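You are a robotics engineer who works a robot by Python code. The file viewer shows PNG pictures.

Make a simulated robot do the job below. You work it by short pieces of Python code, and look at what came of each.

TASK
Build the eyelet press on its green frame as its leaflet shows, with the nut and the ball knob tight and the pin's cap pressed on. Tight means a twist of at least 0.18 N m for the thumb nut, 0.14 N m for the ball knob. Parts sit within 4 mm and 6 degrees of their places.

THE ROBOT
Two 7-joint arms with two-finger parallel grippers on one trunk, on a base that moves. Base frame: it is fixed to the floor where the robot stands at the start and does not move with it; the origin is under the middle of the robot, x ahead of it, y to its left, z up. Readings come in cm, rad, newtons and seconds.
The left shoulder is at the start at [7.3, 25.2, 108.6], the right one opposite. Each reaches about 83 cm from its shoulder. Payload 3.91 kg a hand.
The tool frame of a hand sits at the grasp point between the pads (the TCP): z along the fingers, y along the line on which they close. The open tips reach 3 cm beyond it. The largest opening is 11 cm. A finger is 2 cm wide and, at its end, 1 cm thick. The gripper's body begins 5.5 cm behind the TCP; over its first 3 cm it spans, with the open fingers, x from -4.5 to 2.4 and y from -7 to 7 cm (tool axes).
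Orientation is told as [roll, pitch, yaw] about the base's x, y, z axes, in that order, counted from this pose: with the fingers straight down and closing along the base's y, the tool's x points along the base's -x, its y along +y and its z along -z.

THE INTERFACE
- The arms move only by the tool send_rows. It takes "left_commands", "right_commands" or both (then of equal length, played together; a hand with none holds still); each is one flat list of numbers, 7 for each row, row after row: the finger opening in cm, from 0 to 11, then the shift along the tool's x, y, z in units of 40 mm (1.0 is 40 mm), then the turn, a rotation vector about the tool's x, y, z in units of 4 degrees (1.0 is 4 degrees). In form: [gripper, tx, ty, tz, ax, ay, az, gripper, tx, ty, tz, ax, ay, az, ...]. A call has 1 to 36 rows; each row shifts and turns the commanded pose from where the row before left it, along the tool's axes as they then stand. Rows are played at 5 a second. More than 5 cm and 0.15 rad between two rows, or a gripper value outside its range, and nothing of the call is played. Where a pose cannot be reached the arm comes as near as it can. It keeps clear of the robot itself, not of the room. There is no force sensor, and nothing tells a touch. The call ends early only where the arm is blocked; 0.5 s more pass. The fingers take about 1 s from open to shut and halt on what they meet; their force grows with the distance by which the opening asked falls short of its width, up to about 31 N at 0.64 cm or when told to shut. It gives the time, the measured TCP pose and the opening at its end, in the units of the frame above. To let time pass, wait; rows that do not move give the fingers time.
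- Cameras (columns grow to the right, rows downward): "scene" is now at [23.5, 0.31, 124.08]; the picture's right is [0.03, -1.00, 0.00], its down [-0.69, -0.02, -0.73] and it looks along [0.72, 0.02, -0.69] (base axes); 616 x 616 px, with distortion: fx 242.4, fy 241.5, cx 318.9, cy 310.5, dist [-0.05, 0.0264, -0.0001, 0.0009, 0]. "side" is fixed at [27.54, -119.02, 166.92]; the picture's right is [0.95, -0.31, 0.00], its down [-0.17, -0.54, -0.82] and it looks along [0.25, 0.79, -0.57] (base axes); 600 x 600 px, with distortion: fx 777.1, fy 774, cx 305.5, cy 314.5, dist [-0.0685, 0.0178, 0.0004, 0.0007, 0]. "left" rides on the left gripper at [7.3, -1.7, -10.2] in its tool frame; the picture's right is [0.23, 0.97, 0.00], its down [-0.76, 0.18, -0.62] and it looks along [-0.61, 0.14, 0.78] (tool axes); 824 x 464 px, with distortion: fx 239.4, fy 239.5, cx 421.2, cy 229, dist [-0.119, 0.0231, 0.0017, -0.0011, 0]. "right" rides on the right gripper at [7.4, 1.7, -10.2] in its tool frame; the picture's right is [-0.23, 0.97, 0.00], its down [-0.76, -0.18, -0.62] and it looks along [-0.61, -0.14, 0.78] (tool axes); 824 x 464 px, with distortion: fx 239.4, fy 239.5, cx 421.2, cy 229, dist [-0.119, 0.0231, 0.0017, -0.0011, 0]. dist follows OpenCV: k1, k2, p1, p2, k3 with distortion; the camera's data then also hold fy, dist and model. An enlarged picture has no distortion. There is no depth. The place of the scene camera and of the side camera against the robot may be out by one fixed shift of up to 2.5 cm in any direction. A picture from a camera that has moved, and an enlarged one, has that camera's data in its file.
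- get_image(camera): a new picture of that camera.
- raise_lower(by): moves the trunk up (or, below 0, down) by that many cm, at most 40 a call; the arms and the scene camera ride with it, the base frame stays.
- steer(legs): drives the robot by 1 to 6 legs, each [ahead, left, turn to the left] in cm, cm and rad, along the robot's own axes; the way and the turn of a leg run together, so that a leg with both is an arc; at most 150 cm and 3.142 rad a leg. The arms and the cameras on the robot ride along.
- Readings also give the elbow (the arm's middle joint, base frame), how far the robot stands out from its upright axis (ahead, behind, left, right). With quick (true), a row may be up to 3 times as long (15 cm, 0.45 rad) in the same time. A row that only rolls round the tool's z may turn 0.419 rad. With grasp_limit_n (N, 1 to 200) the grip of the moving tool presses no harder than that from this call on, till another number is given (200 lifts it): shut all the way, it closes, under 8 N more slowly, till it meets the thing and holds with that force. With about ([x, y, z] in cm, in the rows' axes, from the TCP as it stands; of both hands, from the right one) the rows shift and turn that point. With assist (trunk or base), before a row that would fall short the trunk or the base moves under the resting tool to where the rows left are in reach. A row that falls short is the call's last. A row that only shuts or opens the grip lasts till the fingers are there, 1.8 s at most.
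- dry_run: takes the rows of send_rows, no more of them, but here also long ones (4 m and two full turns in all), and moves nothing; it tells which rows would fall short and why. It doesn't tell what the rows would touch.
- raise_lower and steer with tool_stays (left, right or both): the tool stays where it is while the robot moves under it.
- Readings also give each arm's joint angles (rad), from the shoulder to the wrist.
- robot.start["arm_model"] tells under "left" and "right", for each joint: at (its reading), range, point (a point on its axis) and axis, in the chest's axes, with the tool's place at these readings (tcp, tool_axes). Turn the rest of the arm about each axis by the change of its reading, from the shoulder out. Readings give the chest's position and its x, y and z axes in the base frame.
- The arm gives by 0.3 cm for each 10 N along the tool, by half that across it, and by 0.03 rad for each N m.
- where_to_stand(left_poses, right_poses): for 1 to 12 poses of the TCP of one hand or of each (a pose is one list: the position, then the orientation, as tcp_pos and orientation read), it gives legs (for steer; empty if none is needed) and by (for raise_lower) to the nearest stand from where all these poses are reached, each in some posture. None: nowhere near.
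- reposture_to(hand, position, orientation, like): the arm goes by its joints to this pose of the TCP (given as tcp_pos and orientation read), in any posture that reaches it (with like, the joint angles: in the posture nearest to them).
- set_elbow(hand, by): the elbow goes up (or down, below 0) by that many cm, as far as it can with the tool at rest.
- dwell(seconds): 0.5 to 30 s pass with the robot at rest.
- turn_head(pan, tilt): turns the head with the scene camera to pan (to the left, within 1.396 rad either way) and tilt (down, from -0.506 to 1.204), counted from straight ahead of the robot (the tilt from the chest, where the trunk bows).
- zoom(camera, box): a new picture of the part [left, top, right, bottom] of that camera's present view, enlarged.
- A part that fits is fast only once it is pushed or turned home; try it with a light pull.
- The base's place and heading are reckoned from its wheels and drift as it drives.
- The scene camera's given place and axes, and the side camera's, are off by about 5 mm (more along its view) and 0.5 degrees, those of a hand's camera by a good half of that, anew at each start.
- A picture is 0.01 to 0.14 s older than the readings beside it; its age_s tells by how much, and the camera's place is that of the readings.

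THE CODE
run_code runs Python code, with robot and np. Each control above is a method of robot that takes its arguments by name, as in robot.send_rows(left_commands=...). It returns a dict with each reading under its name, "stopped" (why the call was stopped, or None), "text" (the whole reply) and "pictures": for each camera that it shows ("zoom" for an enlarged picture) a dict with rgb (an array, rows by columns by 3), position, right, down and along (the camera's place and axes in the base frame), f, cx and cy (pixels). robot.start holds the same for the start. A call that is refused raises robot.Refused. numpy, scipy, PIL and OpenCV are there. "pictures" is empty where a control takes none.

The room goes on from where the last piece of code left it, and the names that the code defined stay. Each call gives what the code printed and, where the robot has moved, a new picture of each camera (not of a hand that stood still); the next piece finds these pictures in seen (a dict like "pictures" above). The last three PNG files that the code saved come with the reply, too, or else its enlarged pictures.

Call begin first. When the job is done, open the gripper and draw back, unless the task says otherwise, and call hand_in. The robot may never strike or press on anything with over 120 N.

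Request:
begin()

```text
The code runs in /workdir/runs/start0.
clock: 0.0
left_tcp_pos: [51.95, 17.62, 114.09]
left_orientation: [0.0, 0.0, 0.002]
left_grip_width: 11.01
left_joint angles: [2.498, 0.543, -1.401, 1.468, -1.253, 1.962, -2.124]
left_elbow: [34.86, 40.04, 120.61]
right_tcp_pos: [39.86, -16.85, 119.52]
right_orientation: [0.0, 0.0, 0.0]
right_grip_width: 11.03
right_joint angles: [2.651, 0.639, -1.304, 1.782, -0.965, 2.011, -1.799]
right_elbow: [31.48, -42.94, 124.21]
trunk travel left (down, up): [-35.0, 16.4]
robot x, y, heading: [-0.19, 0.02, -0.002]
stands out: [57.1, 30.6, 47.2, 50.0]
chest position: [5.57, -0.05, 109.69]
chest axes: [[0.8595, 0.0, -0.5112], [0.0, 1.0, 0.0], [0.5112, 0.0, 0.8595]]
head pan, tilt: [0.031, 0.759]
at 0 s; pictures: scene, right, left, side
```

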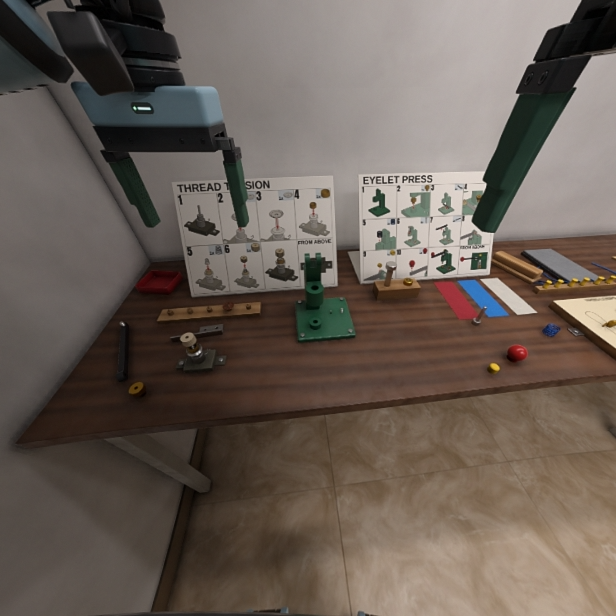

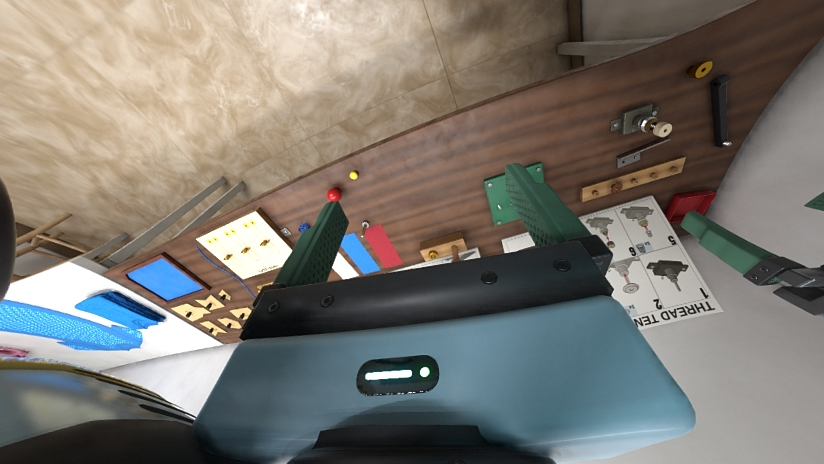

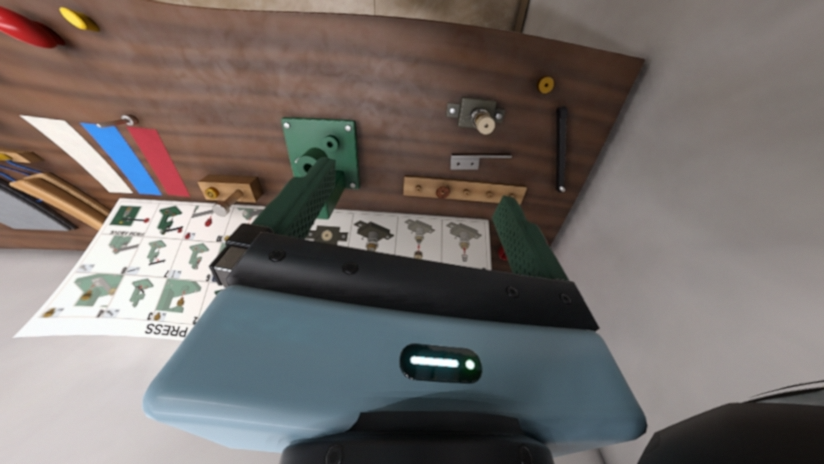

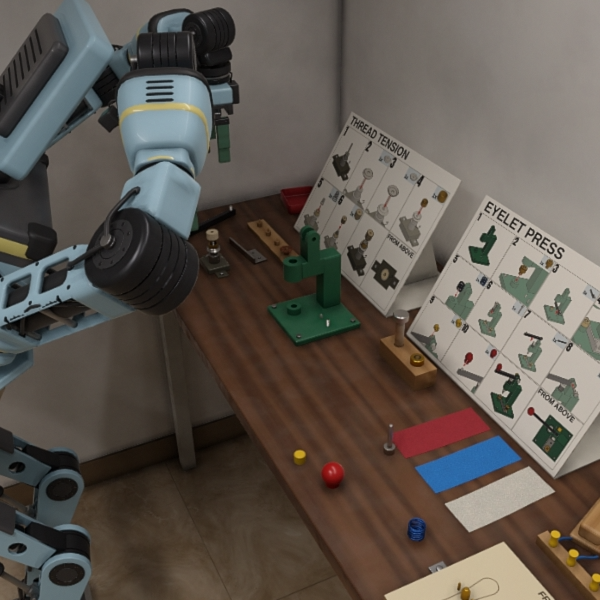

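```python
from PIL import Image
print(robot.start.keys())
r=robot.zoom(camera="scene", box=[355,165,495,290])
print(r.keys()); print({k:(v if k!='rgb' else v.shape) for k,v in r['pictures']['zoom'].items()})
r=robot.zoom(camera="side", box=[400,185,600,480])
print(robot.start['arm_model'])
```

```text
dict_keys(['stopped', 'text', 'clock', 'left_tcp_pos', 'left_orientation', 'left_grip_width', 'left_joint angles', 'left_elbow', 'right_tcp_pos', 'right_orientation', 'right_grip_width', 'right_joint angles', 'right_elbow', 'trunk travel left (down, up)', 'robot x, y, heading', 'stands out', 'chest position', 'chest axes', 'head pan, tilt', 'pictures', 'arm_model'])
dict_keys(['stopped', 'text', '4.28 times; it has an f, cx and cy of its own', 'pictures'])
{'position': array([ 23.5 ,   0.31, 124.08]), 'right': array([ 0.0307, -0.9995,  0.    ]), 'down': array([-0.6881, -0.0211, -0.7254]), 'along': array([ 0.725 ,  0.0223, -0.6884]), 'f': 1038.4, 'cx': -154.9, 'cy': 672.0, 'age_s': 0.121, 'rgb': (616, 616, 3)}
{'left': {'at': [2.49844, 0.54315, -1.4015, 1.46782, -1.25384, 1.9621, -2.12372], 'range': [[-1.15192, 2.96706], [-0.40143, 2.56563], [-2.56563, 2.56563], [0.03491, 2.51327], [-2.86234, 2.86234], [-2.00713, 2.00713], [-3.00197, 3.00197]], 'point': [[2.0, 18.2, 0.0], [2.0, 25.2, 0.0], [7.13, 30.36, 6.84], [19.6, 39.87, 24.32], [23.27, 33.94, 31.88], [27.92, 17.52, 43.92], [30.73, 17.52, 39.19]], 'axis': [[0.0, -1.0, 0.0], [-0.8002, 0.0, 0.5998], [-0.5135, -0.5169, -0.685], [0.841, -0.1443, -0.5215], [-0.2226, 0.7862, -0.5765], [0.7307, 0.526, 0.4352], [-0.5117, 0.0, 0.8592]], 'slides': [False, False, False, False, False, False, False], 'tcp': [37.64, 17.52, 27.6], 'tool_axes': [[-0.8592, -0.0009, -0.5117], [-0.0008, 1.0, -0.0005], [0.5117, 0.0, -0.8592]]}, 'right': {'at':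 [2.65185, 0.63966, -1.30428, 1.78128, -0.96447, 2.00992, -1.79926], 'range': [[-1.15192, 2.96706], [-0.40143, 2.56563], [-2.56563, 2.56563], [0.03491, 2.51327], [-2.86234, 2.86234], [-2.00713, 2.00713], [-3.00197, 3.00197]], 'point': [[2.0, -18.2, 0.0], [2.0, -25.2, 0.0], [5.77, -31.16, 7.07], [14.68, -42.74, 25.46], [15.4, -35.34, 32.55], [14.54, -16.93, 42.37], [17.35, -16.93, 37.65]], 'axis': [[0.0, -1.0, 0.0], [0.8824, 0.0, -0.4704], [0.3774, -0.5969, 0.708], [-0.9252, -0.2113, 0.3151], [-0.0412, 0.8816, 0.4702], [-0.8372, 0.2263, -0.4978], [0.5111, 0.0, -0.8595]], 'slides': [False, False, False, False, False, False, False], 'tcp': [24.25, -16.93, 26.04], 'tool_axes': [[-0.8595, -0.0001, -0.5111], [-0.0001, 1.0, 0.0], [0.5111, 0.0, -0.8595]]}}
at 0 s; pictures: 002_zoom.png, 003_zoom.png
```

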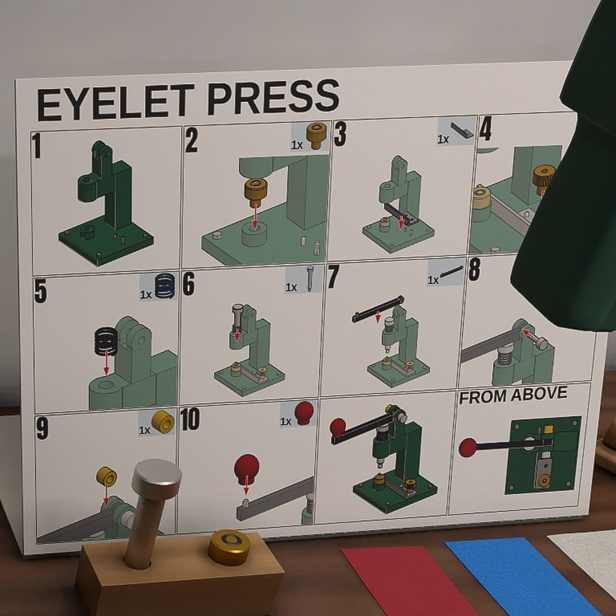

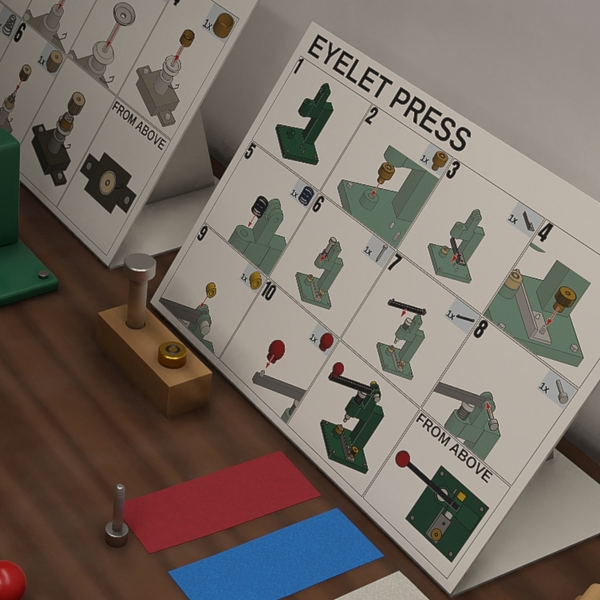

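```python
import numpy as np, cv2, os
from PIL import Image
def Z(cam, box):
    r=robot.zoom(camera=cam, box=[int(round(b)) for b in box]); return r['pictures']['zoom']
def save(name,img): Image.fromarray(np.ascontiguousarray(img)).save(name)
def tile(ims,nc):
    h=max(i.shape[0] for i in ims); w=max(i.shape[1] for i in ims)
    nr=(len(ims)+nc-1)//nc
    o=np.zeros((nr*h,nc*w,3),np.uint8)
    for k,i in enumerate(ims):
        o[(k//nc)*h:(k//nc)*h+i.shape[0],(k%nc)*w:(k%nc)*w+i.shape[1]]=i
    return o
a=[Z('scene',[360,180,430,250]),Z('scene',[420,180,490,250]),Z('scene',[360,220,430,290]),Z('scene',[420,215,490,285])]
save('t1.png',tile([x['rgb'] for x in a],2))
b=[Z('side',[450,210,550,310]),Z('side',[510,260,610,360]),Z('side',[410,280,510,380]),Z('side',[480,340,600,460])]
save('t2.png',tile([x['rgb'] for x in b],2))
c=[Z('scene',[270,240,380,350]),Z('scene',[110,290,240,420]),Z('side',[250,220,380,350]),Z('side',[190,190,310,310])]
save('t3.png',tile([x['rgb'] for x in c],2))
```

```text
Traceback (most recent call last):
  File "code2", line 16, in <module>
    b=[Z('side',[450,210,550,310]),Z('side',[510,260,610,360]),Z('side',[410,280,510,380]),Z('side',[480,340,600,460])]
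                                   ~^^^^^^^^^^^^^^^^^^^^^^^^^^
  File "code2", line 5, in Z
    r=robot.zoom(camera=cam, box=[int(round(b)) for b in box]); return r['pictures']['zoom']
Refused: 610 is not a number from 0 to 600
at 0 s; pictures: t1.png
```

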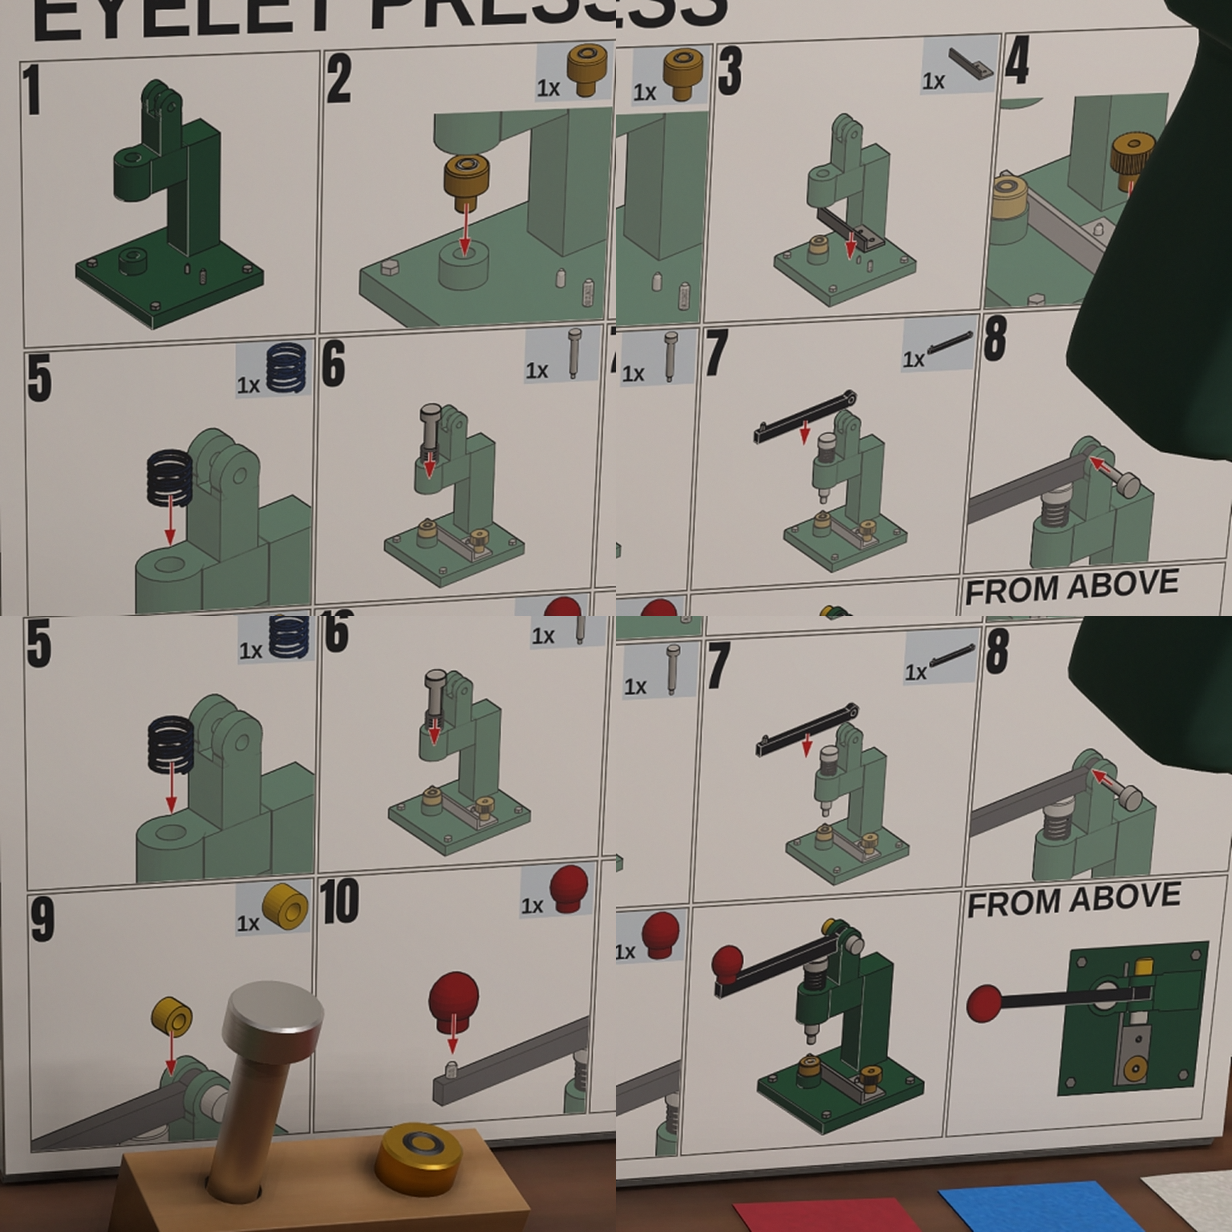

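```python
b=[Z('side',[450,210,550,310]),Z('side',[500,260,600,360]),Z('side',[410,280,510,380]),Z('side',[480,340,600,460])]
save('t2.png',tile([x['rgb'] for x in b],2))
c=[Z('scene',[270,240,380,350]),Z('scene',[110,290,240,420]),Z('side',[250,220,380,350]),Z('side',[190,190,310,310])]
save('t3.png',tile([x['rgb'] for x in c],2))
d=[Z('scene',[460,290,590,420]),Z('scene',[350,250,450,350]),Z('side',[280,410,450,580]),Z('side',[360,300,460,400])]
save('t4.png',tile([x['rgb'] for x in d],2))
```

```text
at 0 s; pictures: t2.png, t3.png, t4.png
```

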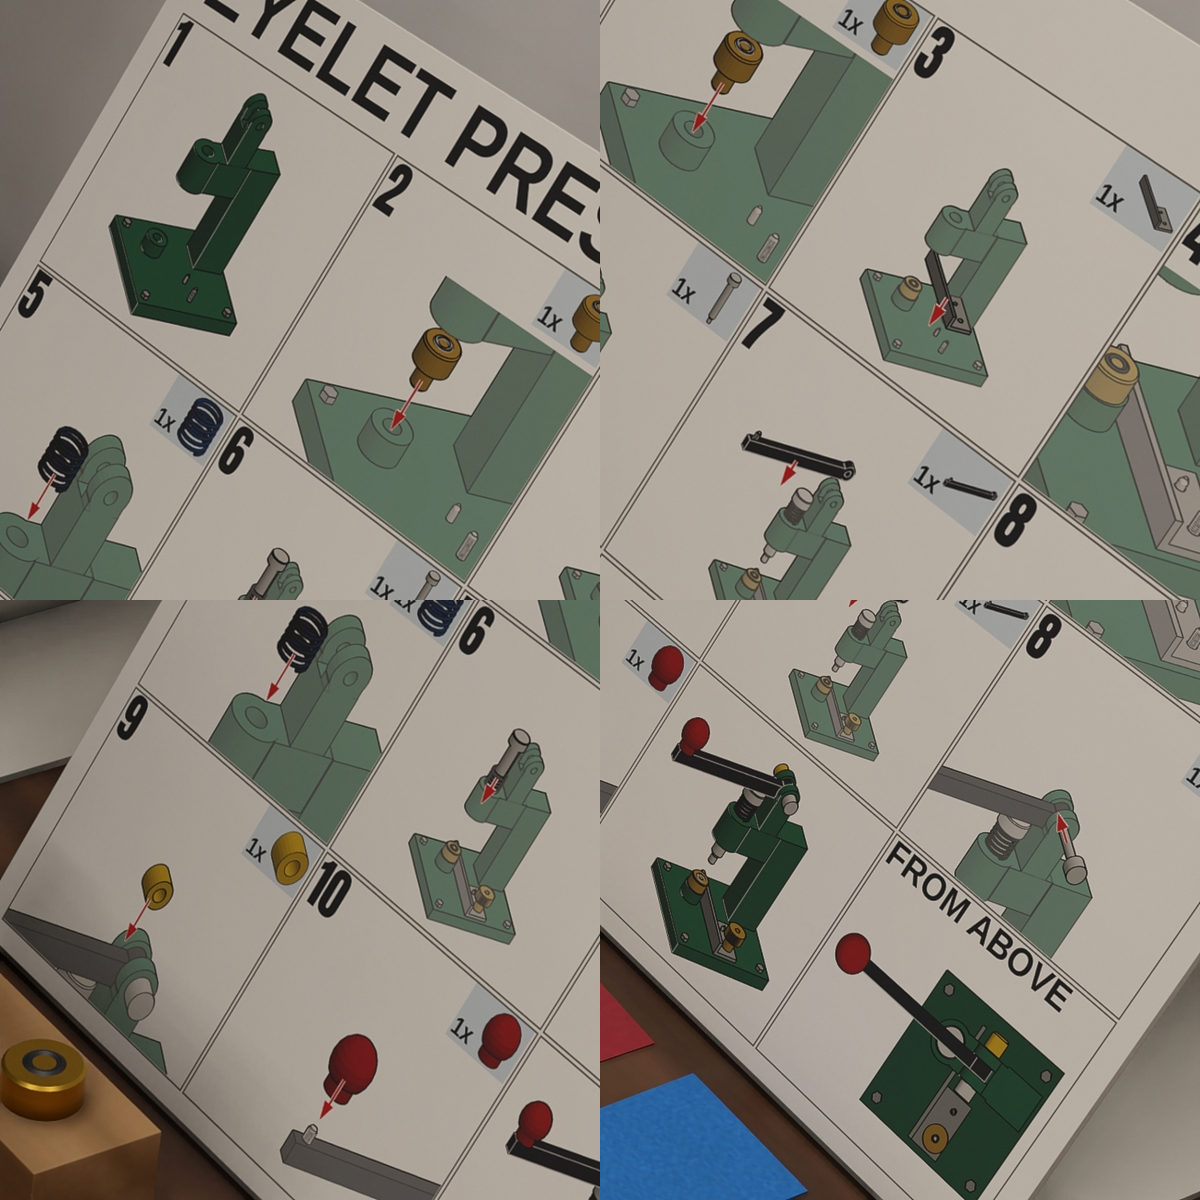

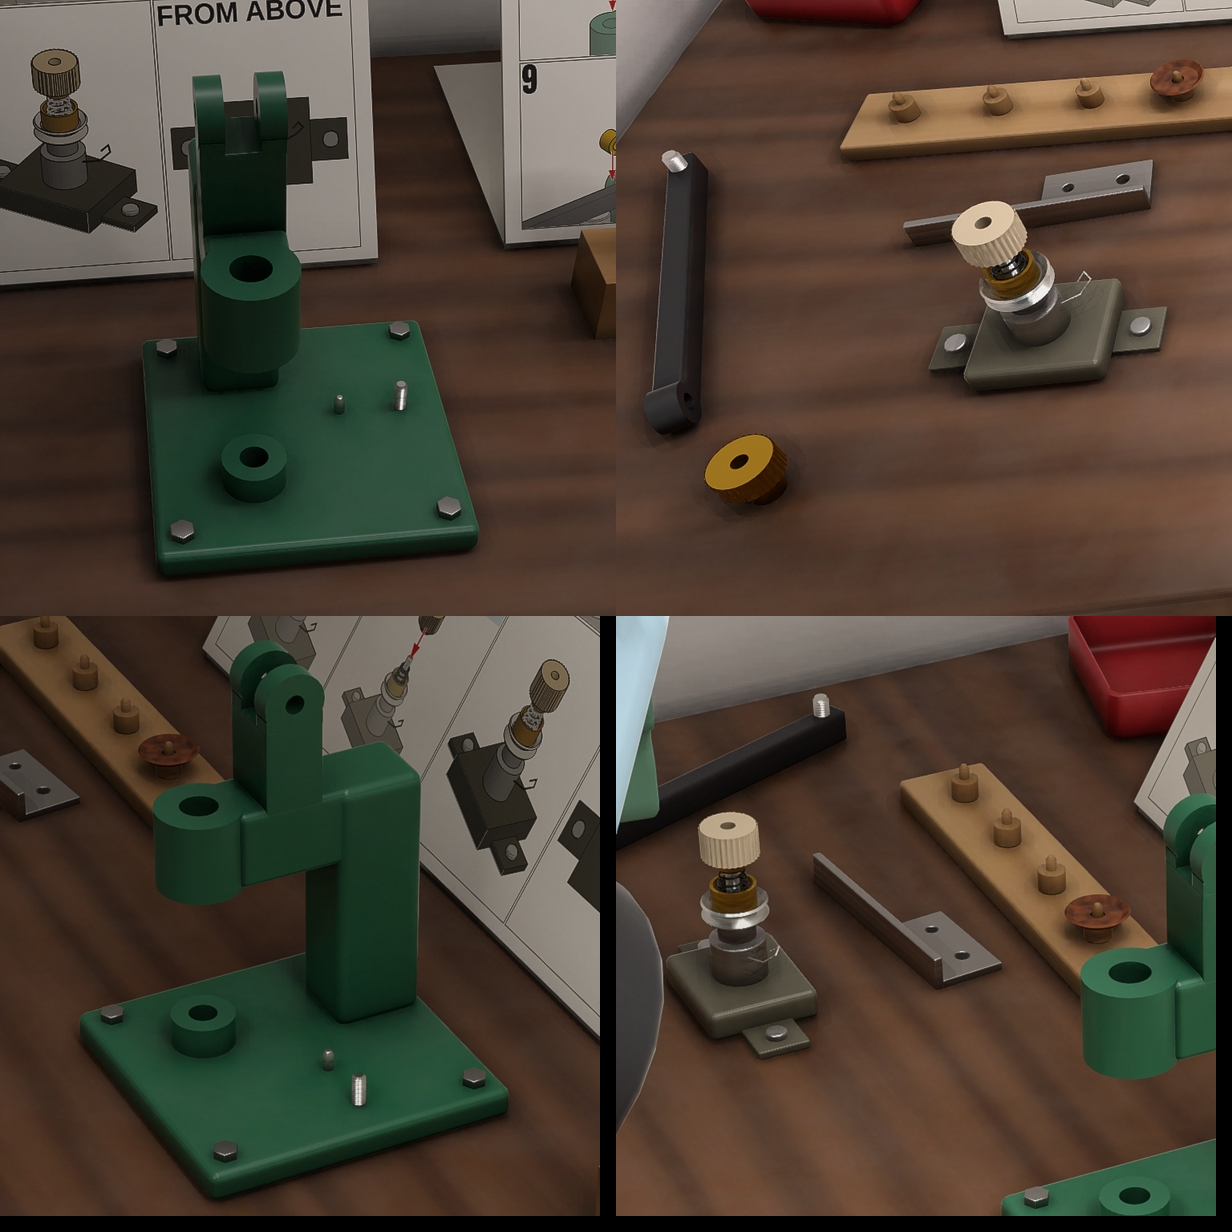

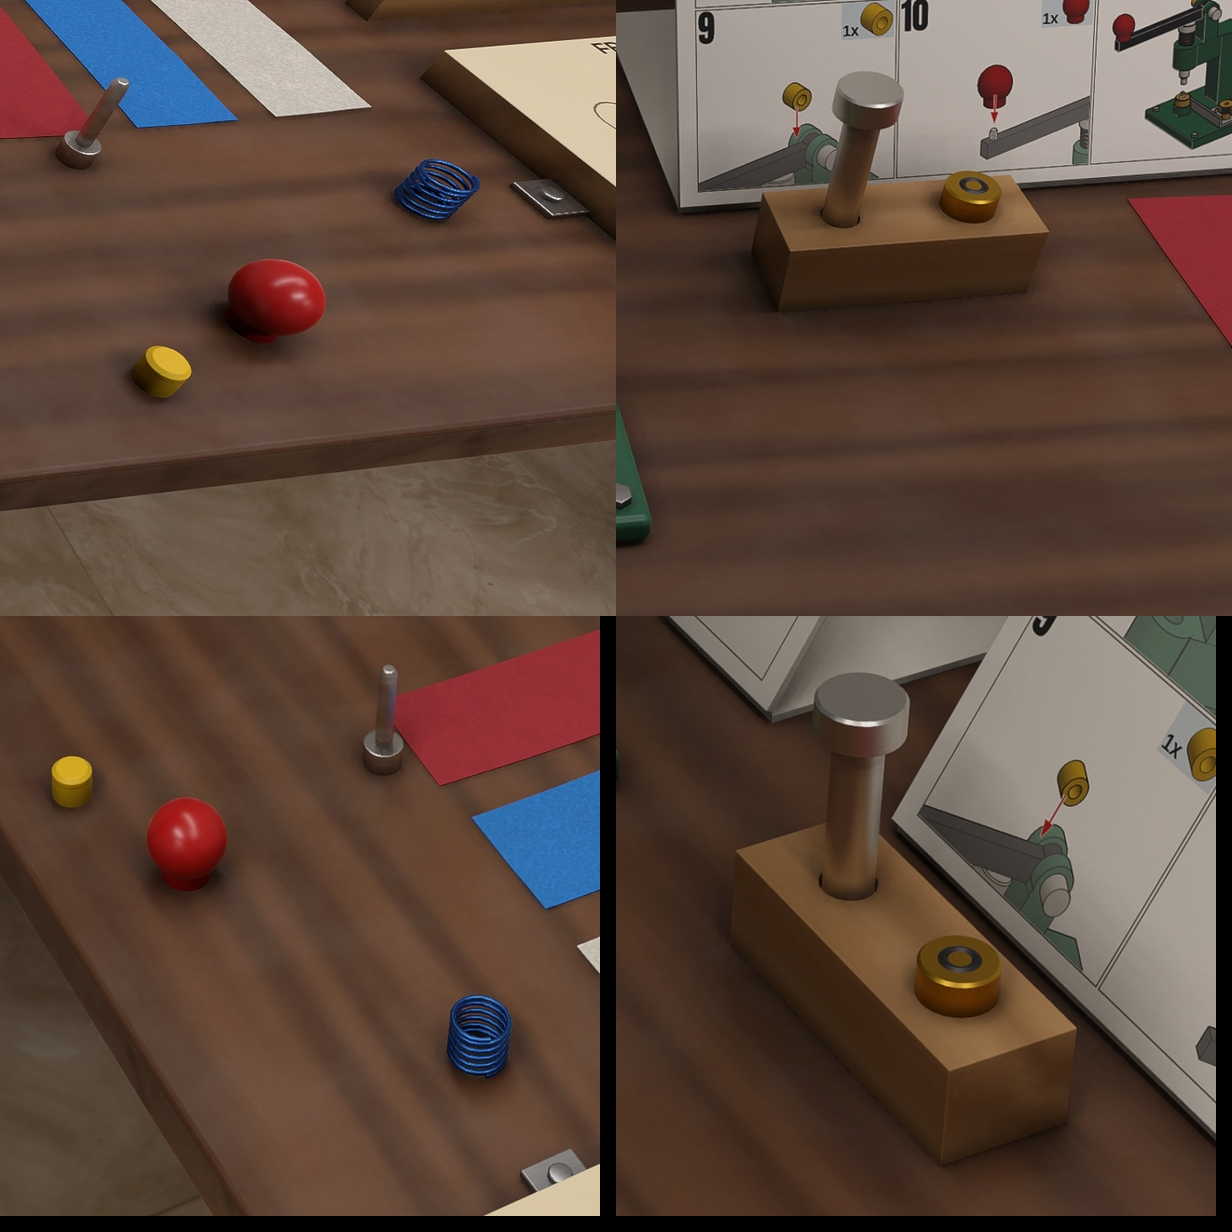

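```python
import time, pickle
from scipy.spatial.transform import Rotation as Rot
from scipy.optimize import least_squares
np.set_printoptions(precision=3,suppress=True,linewidth=160)
for k,p in robot.start['pictures'].items(): print(k,{a:(b if a!='rgb' else b.shape) for a,b in p.items()})
def camR(p): 
    M=np.stack([p['right'],p['down'],p['along']],1)
    u,s,vt=np.linalg.svd(M); return u@vt
def ray(p,u,v):
    f=p['f']; fy=p.get('fy',f)
    if p.get('dist') is not None:
        K=np.array([[f,0,p['cx']],[0,fy,p['cy']],[0,0,1.]])
        x,y=cv2.undistortPointsIter(np.array([[[u,v]]],float),K,np.array(p['dist'],float),None,None,(3,100,1e-9))[0,0]
    else: x,y=(u-p['cx'])/f,(v-p['cy'])/fy
    d=camR(p)@np.array([x,y,1.]); return np.array(p['position'],float),d/np.linalg.norm(d)
def proj(p,X):
    X=np.atleast_2d(np.array(X,float)); c=(X-p['position'])@camR(p)
    x,y=c[:,0]/c[:,2],c[:,1]/c[:,2]
    if p.get('dist') is not None:
        k1,k2,p1,p2,k3=p['dist']; r2=x*x+y*y; g=1+k1*r2+k2*r2**2+k3*r2**3
        x,y=x*g+2*p1*x*y+p2*(r2+2*x*x), y*g+p1*(r2+2*y*y)+2*p2*x*y
    o=np.stack([p['f']*x+p['cx'],p.get('fy',p['f'])*y+p['cy']],1)
    return o[0] if len(o)==1 else o
def tri(obs):
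    A=np.zeros((3,3));b=np.zeros(3);rs=[]
    for p,u,v in obs:
        o,d=ray(p,u,v);M=np.eye(3)-np.outer(d,d);A+=M;b+=M@o;rs.append((o,M))
    X=np.linalg.solve(A,b)
    return X,np.array([np.linalg.norm(M@(X-o)) for o,M in rs])
def onz(p,u,v,z):
    o,d=ray(p,u,v); return o+d*(z-o[2])/d[2]
P={'socket':[(c[0],254,457),(c[2],203,1012-616)],'bore':[(c[0],251,268),(c[2],199,805-616)],
'dowel':[(c[0],339,397),(c[2],328,1052-616)],'stud':[(c[0],401,384),(c[2],359,1077-616)],
'bFL':[(c[0],182,529),(c[2],112,1011-616)],'bFR':[(c[0],449,505),(c[2],225,1149-616)],'bBR':[(c[0],399,328),(c[2],474,1076-616)],
'fh1':[(c[1],1068-616,187),(c[3],932-616,929-616)],'fh2':[(c[1],1123-616,178),(c[3],962-616,955-616)],
'levstud':[(c[1],670-616,156),(c[3],821-616,697-616)],'tens':[(c[1],984-616,222),(c[3],728-616,825-616)],
'pintip':[(d[0],122,82),(d[2],389,668-616)],'cap':[(d[0],169,361),(d[2],72,768-616)],'ball':[(d[0],277,297),(d[2],187,838-616)],
'springtop':[(d[0],449,177),(d[2],480,1015-616)],'ram':[(d[1],868-616,88),(d[3],862-616,698-616)],'die':[(d[1],973-616,186),(d[3],960-616,958-616)],
'redcorner':[(d[0],237,120),(d[2],548,908-616)]}
for k,o in P.items(): print(k,*tri(o))
```

```text
scene {'position': array([ 23.5 ,   0.31, 124.08]), 'right': array([ 0.031, -1.   ,  0.   ]), 'down': array([-0.688, -0.021, -0.725]), 'along': array([ 0.725,  0.022, -0.688]), 'f': 242.4, 'cx': 318.9, 'cy': 310.5, 'fy': 241.5, 'dist': array([-0.05 ,  0.026, -0.   ,  0.001,  0.   ]), 'model': 'radial', 'age_s': 0.121, 'rgb': (616, 616, 3)}
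right {'position': array([ 32.42, -15.29, 129.88]), 'right': array([0.226, 0.974, 0.   ]), 'down': array([ 0.762, -0.177,  0.623]), 'along': array([ 0.607, -0.14 , -0.783]), 'f': 239.4, 'cx': 421.2, 'cy': 229.0, 'fy': 239.5, 'dist': array([-0.119,  0.023,  0.002, -0.001,  0.   ]), 'model': 'radial', 'age_s': 0.139, 'rgb': (464, 824, 3)}
left {'position': array([ 44.61,  15.9 , 124.49]), 'right': array([-0.229,  0.974,  0.002]), 'down': array([0.761, 0.177, 0.624]), 'along': array([ 0.607,  0.144, -0.781]), 'f': 239.4, 'cx': 421.2, 'cy': 229.0, 'fy': 239.5, 'dist': array([-0.119,  0.023,  0.002, -0.001,  0.   ]), 'model': 'radial', 'age_s': 0.114, 'rgb': (464, 824, 3)}
side {'position': array([  27.54, -119.02,  166.92]), 'right': array([ 0.952, -0.305,  0.   ]), 'down': array([-0.172, -0.538, -0.825]), 'along': array([ 0.252,  0.786, -0.565]), 'f': 777.1, 'cx': 305.5, 'cy': 314.5, 'fy': 774.0, 'dist': array([-0.069,  0.018,  0.   ,  0.001,  0.   ]), 'model': 'radial', 'age_s': 0.117, 'rgb': (600, 600, 3)}
socket [64.006  2.445 82.041] [0.11 0.11]
bore [63.969  2.437 92.355] [0.042 0.042]
dowel [68.412 -1.282 81.507] [0.079 0.079]
stud [68.817 -4.111 82.015] [0.069 0.069]
bFL [60.77   5.362 80.912] [0.097 0.097]
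bFR [62.362 -5.982 81.022] [0.086 0.086]
bBR [73.899 -4.261 81.064] [0.09 0.09]
fh1 [62.872 30.109 79.304] [0.026 0.026]
fh2 [63.538 27.292 79.386] [0.02 0.02]
levstud [62.712 50.937 81.195] [0.009 0.009]
tens [53.426 27.401 87.622] [0.004 0.004]
pintip [ 67.072 -38.417  85.206] [0.202 0.202]
cap [ 53.073 -35.925  80.988] [0.196 0.196]
ball [ 56.304 -42.131  81.661] [0.213 0.213]
springtop [ 64.111 -55.036  81.888] [0.274 0.274]
ram [ 77.915 -16.814  89.814] [0.08 0.08]
die [ 78.755 -22.844  84.286] [0.164 0.164]
redcorner [ 70.293 -48.941  79.667] [0.255 0.255]
at 0 s; pictures: none, as the robot has not moved
```

```python
R0=np.diag([-1.,1,-1])
def o2R(o): return Rot.from_euler('xyz',o).as_matrix()@R0
def R2o(R): return Rot.from_matrix(R@R0).as_euler('xyz')
def Rx(a): return Rot.from_euler('x',a,degrees=True).as_matrix()
def Ry(a): return Rot.from_euler('y',a,degrees=True).as_matrix()
def Rz(a): return Rot.from_euler('z',a,degrees=True).as_matrix()
S=dict(robot.start)
AM=robot.start['arm_model']
def chest(st=None):
    st=st or S
    return np.array(st['chest position'],float),np.array(st['chest axes'],float).T
def fk(hand,q,st=None,full=False):
    m=AM[hand]; R=np.eye(3); t=np.zeros(3); pts=[]
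    for i in range(7):
        a=np.array(m['axis'][i]);a=a/np.linalg.norm(a); p=np.array(m['point'][i])
        pts.append(R@p+t)
        Ri=Rot.from_rotvec(a*(q[i]-m['at'][i])).as_matrix()
        t=t+R@(p-Ri@p); R=R@Ri
    cp,cR=chest(st)
    pos=cp+cR@(R@np.array(m['tcp'])+t); Rt=cR@R@np.array(m['tool_axes']).T
    if full: return pos,Rt,np.array([cp+cR@p for p in pts])
    return pos,Rt
for h in ['left','right']:
    p,R,pts=fk(h,S[h+'_joint angles'],full=True); print(p,R2o(R),S[h+'_tcp_pos']); print(pts)
sc=robot.start['pictures']['scene']
for uv in [(17,444),(200,425),(400,398),(600,379),(137,290),(130,283),(340,253),(560,238)]: print(uv,onz(sc,*uv,79.3))
print('floor/wall',onz(sc,195,470,0),onz(sc,160,600,0),onz(sc,420,405,0))
for uv in [(192,296),(337,288),(361,283),(492,275)]: print('leaflet',onz(sc,*uv,79.3))
print(robot.start['text'])
```

```text
[ 52.014  17.447 114.164] [-0.001  0.    -0.   ] [51.95, 17.62, 114.09]
[[  7.289  18.15  108.668]
 [  7.289  25.15  108.668]
 [ 15.197  30.309 111.921]
 [ 34.855  39.816 120.564]
 [ 41.872  33.884 125.186]
 [ 52.017  17.461 133.16 ]
 [ 52.01   17.457 127.658]]
[ 39.717 -16.976 119.641] [-0.002  0.     0.001] [39.86, -16.85, 119.52]
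[[  7.289 -18.25  108.668]
 [  7.289 -25.25  108.668]
 [ 14.15  -31.205 112.813]
 [ 31.225 -42.771 124.055]
 [ 35.462 -35.363 129.774]
 [ 39.725 -16.942 138.64 ]
 [ 39.726 -16.952 133.147]]
(17, 444) [36.013 52.09  79.3  ]
(200, 425) [39.751 22.39  79.3  ]
(400, 398) [ 46.195 -14.857  79.3  ]
(600, 379) [ 51.594 -57.514  79.3  ]
(137, 290) [77.991 56.973 79.3  ]
(130, 283) [81.385 61.293 79.3  ]
(340, 253) [101.031  -4.894  79.3  ]
(560, 238) [116.414 -94.391  79.3  ]
floor/wall [49.123 56.285  0.   ] [13.795 52.432  0.   ] [ 82.63  -51.585  -0.   ]
leaflet [75.667 38.817 79.3  ]
leaflet [80.591 -3.326 79.3  ]
leaflet [ 83.303 -10.72   79.3  ]
leaflet [ 89.166 -53.83   79.3  ]
clock: 0.0
left_tcp_pos: [51.95, 17.62, 114.09]
left_orientation: [0.0, 0.0, 0.002]
left_grip_width: 11.01
left_joint angles: [2.498, 0.543, -1.401, 1.468, -1.253, 1.962, -2.124]
left_elbow: [34.86, 40.04, 120.61]
right_tcp_pos: [39.86, -16.85, 119.52]
right_orientation: [0.0, 0.0, 0.0]
right_grip_width: 11.03
right_joint angles: [2.651, 0.639, -1.304, 1.782, -0.965, 2.011, -1.799]
right_elbow: [31.48, -42.94, 124.21]
trunk travel left (down, up): [-35.0, 16.4]
robot x, y, heading: [-0.19, 0.02, -0.002]
stands out: [57.1, 30.6, 47.2, 50.0]
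chest position: [5.57, -0.05, 109.69]
chest axes: [[0.8595, 0.0, -0.5112], [0.0, 1.0, 0.0], [0.5112, 0.0, 0.8595]]
head pan, tilt: [0.031, 0.759]
at 0 s; pictures: none, as the robot has not moved
```

```python
C={h:(np.array(S[h+'_tcp_pos'],float),o2R(S[h+'_orientation'])) for h in ['left','right']}
G={'left':11.0,'right':11.0}
LOG=[]
def meas(h): return np.array(S[h+'_tcp_pos'],float),o2R(S[h+'_orientation'])
def upd(r):
    for k,v in r.items():
        if k!='pictures': S[k]=v
    if r.get('stopped'): print('STOPPED:',r['stopped'])
    return r
def interp(p0,R0_,p1,R1,step,rstep,about=None):
    rv=Rot.from_matrix(R0_.T@R1).as_rotvec()
    n=max(1,int(np.ceil(np.linalg.norm(p1-p0)/step-1e-9)),int(np.ceil(np.linalg.norm(rv)/rstep-1e-9)))
    out=[]
    for i in range(1,n+1):
        R=R0_@Rot.from_rotvec(rv*i/n).as_matrix()
        if about is None: p=p0+(p1-p0)*i/n
        else:
            a0=p0+R0_@about;a1=p1+R1@about;p=a0+(a1-a0)*i/n-R@about
        out.append((p,R))
    return out
def torows(start,poses,g):
    p,R=start;rows=[]
    for k,(p1,R1) in enumerate(poses):
        gg=g[k] if hasattr(g,'__len__') else g
        rows.append([float(gg)]+list(R.T@(p1-p)/4.0)+list(np.degrees(Rot.from_matrix(R.T@R1).as_rotvec())/4.0));p,R=p1,R1
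    return rows
def err(h):
    p,R=meas(h); return p-C[h][0],np.degrees(Rot.from_matrix(R@C[h][1].T).as_rotvec())
def rep(h):
    e,a=err(h); print(h,'tcp',meas(h)[0],'err',e,'rot',a,'grip',S[h+'_grip_width'],'q',S[h+'_joint angles'],'elb',S[h+'_elbow'])
def play(h,poses,g=None,quiet=False,**kw):
    if g is None: g=G[h]
    for i in range(0,len(poses),36):
        ch=poses[i:i+36]
        rows=torows(C[h],ch,g)
        r=upd(robot.send_rows(**{h+'_commands':[float(x) for row in rows for x in row]},**kw))
        G[h]=g; C[h]=ch[-1]
        if r.get('stopped'):
            print(r['text']); C[h]=meas(h); raise RuntimeError('stopped')
    if not quiet: rep(h)
    return r
def mv(h,p=None,R=None,g=None,step=2.5,rstep=0.1,about=None,quiet=False,**kw):
    p=C[h][0] if p is None else np.array(p,float); R=C[h][1] if R is None else R
    return play(h,interp(*C[h],p,R,step,rstep,about),g,quiet,**kw)
def rel(h,d,**kw): return mv(h,C[h][0]+np.array(d,float),**kw)
def dry(h,way,g=None):
    poses=[(np.array(p,float),R) for p,R in way]
    rows=torows(C[h],poses,G[h] if g is None else g)
    r=robot.dry_run(**{h+'_commands':[float(x) for row in rows for x in row]}); print(r['text']); return r
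def ori(yaw,tilt,roll=0):
    # fingers lean forward by tilt, heading yaw, roll about the tool's z
    return Rz(yaw)@Ry(-tilt)@R0@Rz(roll)
print(ori(0,30))
dry('right',[([50,-14,106],ori(25,20))])
r=mv('right',[50,-14,106],ori(25,20))
print(r['text'])
```

```text
[[-0.866  0.     0.5  ]
 [ 0.     1.     0.   ]
 [-0.5    0.    -0.866]]
every row is in reach
right tcp [ 49.76 -14.25 105.91] err [-0.24 -0.25 -0.09] rot [ 0.095 -0.204 -0.076] grip 11.03 q [2.391, 0.724, -1.438, 1.976, -1.508, 1.543, -2.302] elb [32.94, -45.04, 116.32]
clock: 1.9
left_tcp_pos: [51.94, 17.62, 114.11]
left_orientation: [0.0, 0.0, 0.002]
left_grip_width: 11.01
left_joint angles: [2.499, 0.543, -1.401, 1.468, -1.253, 1.963, -2.124]
left_elbow: [34.86, 40.04, 120.61]
right_tcp_pos: [49.76, -14.25, 105.91]
right_orientation: [0.0, -0.353, 0.435]
right_grip_width: 11.03
right_joint angles: [2.391, 0.724, -1.438, 1.976, -1.508, 1.543, -2.302]
right_elbow: [32.94, -45.04, 116.32]
right joints allow a turn about the tool's z of: [5.236, -0.698]
trunk travel left (down, up): [-35.0, 16.4]
robot x, y, heading: [-0.19, 0.02, -0.002]
stands out: [57.1, 30.6, 47.2, 51.7]
chest position: [5.57, -0.05, 109.68]
chest axes: [[0.8594, 0.0, -0.5113], [0.0, 1.0, 0.0], [0.5113, 0.0, 0.8594]]
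head pan, tilt: [0.031, 0.759]
at 2 s; pictures: scene, right, side
```

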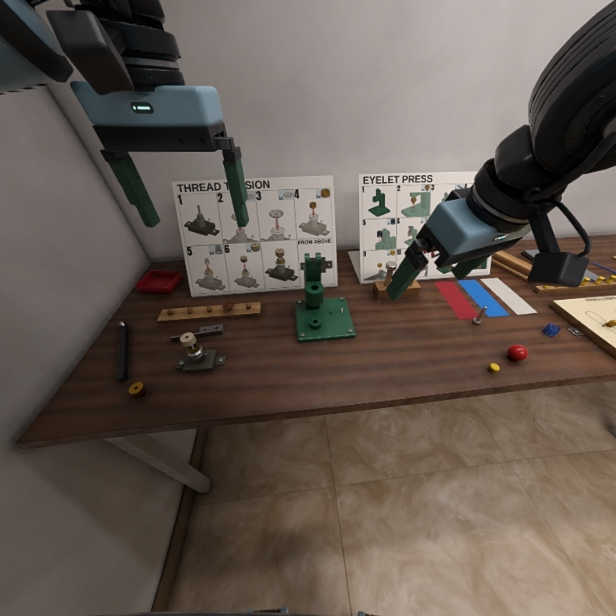

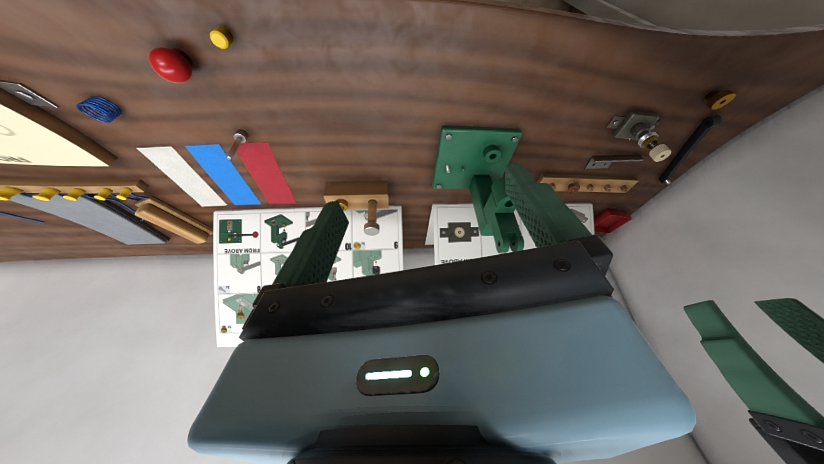

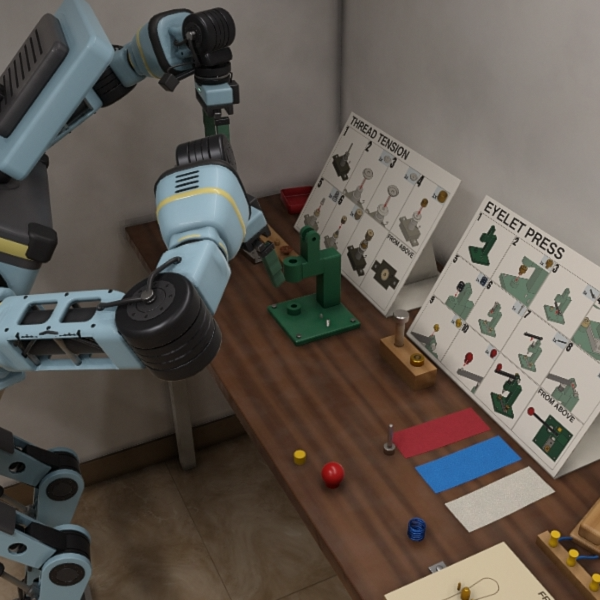

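```python
def cmp(h):
    p,R=meas(h); pf,Rf=fk(h,S[h+'_joint angles'])
    im=robot.get_image(camera=h)['pictures'][h]
    print('cmd',C[h][0],'meas',p,'fk',pf,'rot fk-meas',np.degrees(Rot.from_matrix(Rf@R.T).as_rotvec()))
    print(' cam in tool',R.T@(im['position']-p),' by fk',Rf.T@(im['position']-pf),'by cmd',C[h][1].T@(im['position']-C[h][0]),np.degrees(Rot.from_matrix(R.T@camR(im)).as_rotvec()))
cmp('right');cmp('left')
r=upd(robot.dwell(seconds=1)); cmp('right');cmp('left')
a=[Z('scene',[380,110,616,346]),Z('scene',[40,20,280,260]),Z('side',[130,0,300,170]),Z('right',[660,280,824,444])]
save('t1.png',tile([x['rgb'] for x in a],2))
print([x['rgb'].shape for x in a])
```

```text
cmd [ 50. -14. 106.] meas [ 49.76 -14.25 105.91] fk [ 49.647 -14.28  105.902] rot fk-meas [-0.077  0.101  0.105]
 cam in tool [  7.328   1.778 -10.192]  by fk [  7.235   1.774 -10.144] by cmd [  7.7     1.667 -10.188] [-27.351 -34.475  98.729]
cmd [ 51.95  17.62 114.09] meas [ 51.94  17.62 114.11] fk [ 51.998  17.463 114.192] rot fk-meas [ 0.005 -0.009 -0.123]
 cam in tool [  7.343  -1.705 -10.4  ]  by fk [  7.396  -1.563 -10.32 ] by cmd [  7.353  -1.705 -10.42 ] [-32.635 -25.747  73.82 ]
cmd [ 50. -14. 106.] meas [ 49.73 -14.25 105.92] fk [ 49.667 -14.339 105.98 ] rot fk-meas [ 0.098 -0.01   0.026]
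 cam in tool [  7.325   1.762 -10.19 ]  by fk [  7.248   1.831 -10.105] by cmd [  7.706   1.684 -10.211] [-27.401 -34.436  98.76 ]
cmd [ 51.95  17.62 114.09] meas [ 51.94  17.62 114.09] fk [ 52.008  17.447 114.192] rot fk-meas [-0.044 -0.039 -0.123]
 cam in tool [  7.333  -1.705 -10.4  ]  by fk [  7.391  -1.556 -10.302] by cmd [  7.343  -1.705 -10.4  ] [-32.633 -25.734  73.838]
[(616, 616, 3), (616, 616, 3), (600, 600, 3), (460, 824, 3)]
at 3 s; pictures: scene, side, t1.png
```

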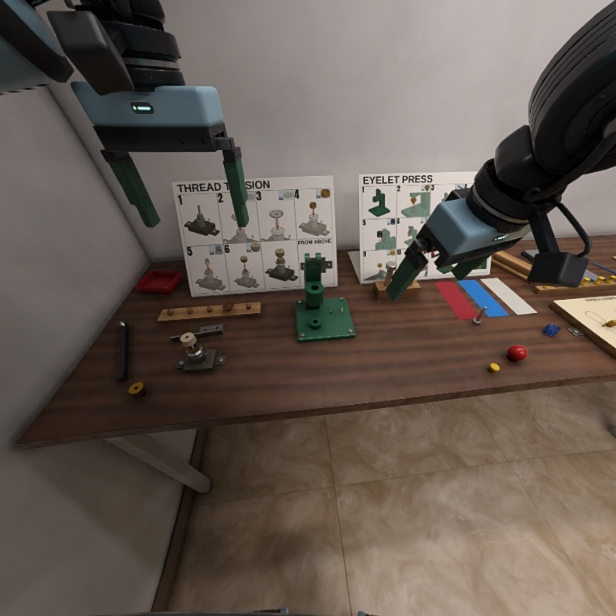

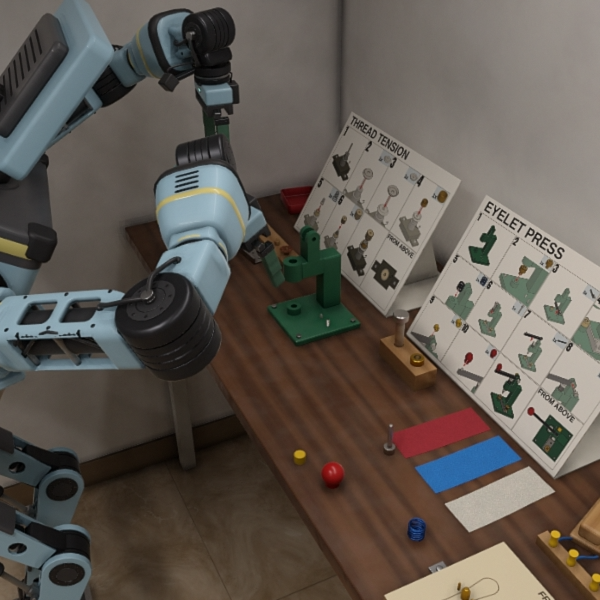

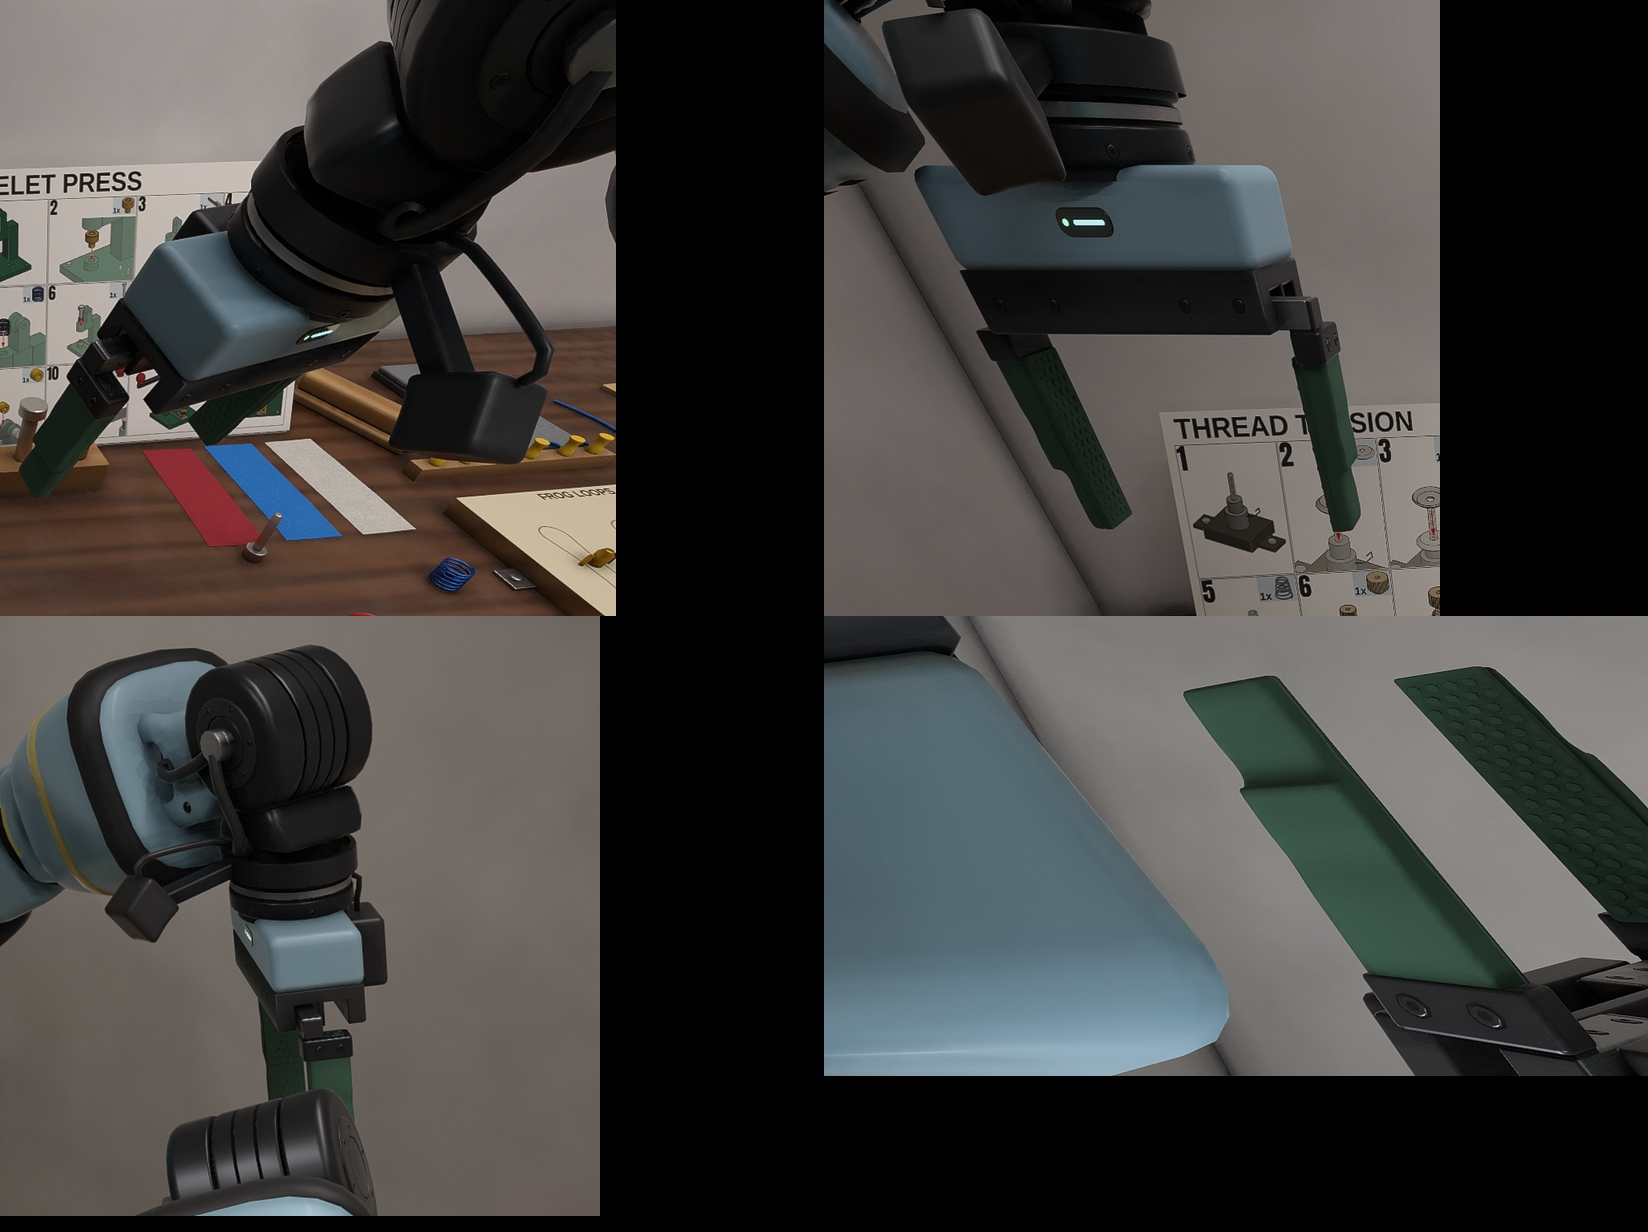

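```python
def base_move(fn,**kw):
    old={h:meas(h) for h in C}
    r=upd(fn(**kw))
    for h in C: C[h]=meas(h)
    print({k:S[k] for k in ['robot x, y, heading','chest position','stands out','left_tcp_pos','right_tcp_pos','left_elbow','right_elbow']})
    return r
r=base_move(robot.steer,legs=[[11,-2,0]])
r=upd(robot.turn_head(pan=0.6,tilt=0.8))
```

```text
{'robot x, y, heading': [10.47, -1.99, -0.005], 'chest position': [16.24, -1.94, 109.66], 'stands out': [57.2, 30.6, 47.2, 51.8], 'left_tcp_pos': [62.75, 15.29, 113.98], 'right_tcp_pos': [60.3, -16.38, 105.75], 'left_elbow': [45.77, 37.7, 120.76], 'right_elbow': [43.16, -47.02, 116.61]}
at 6 s; pictures: scene, right, left, side
```

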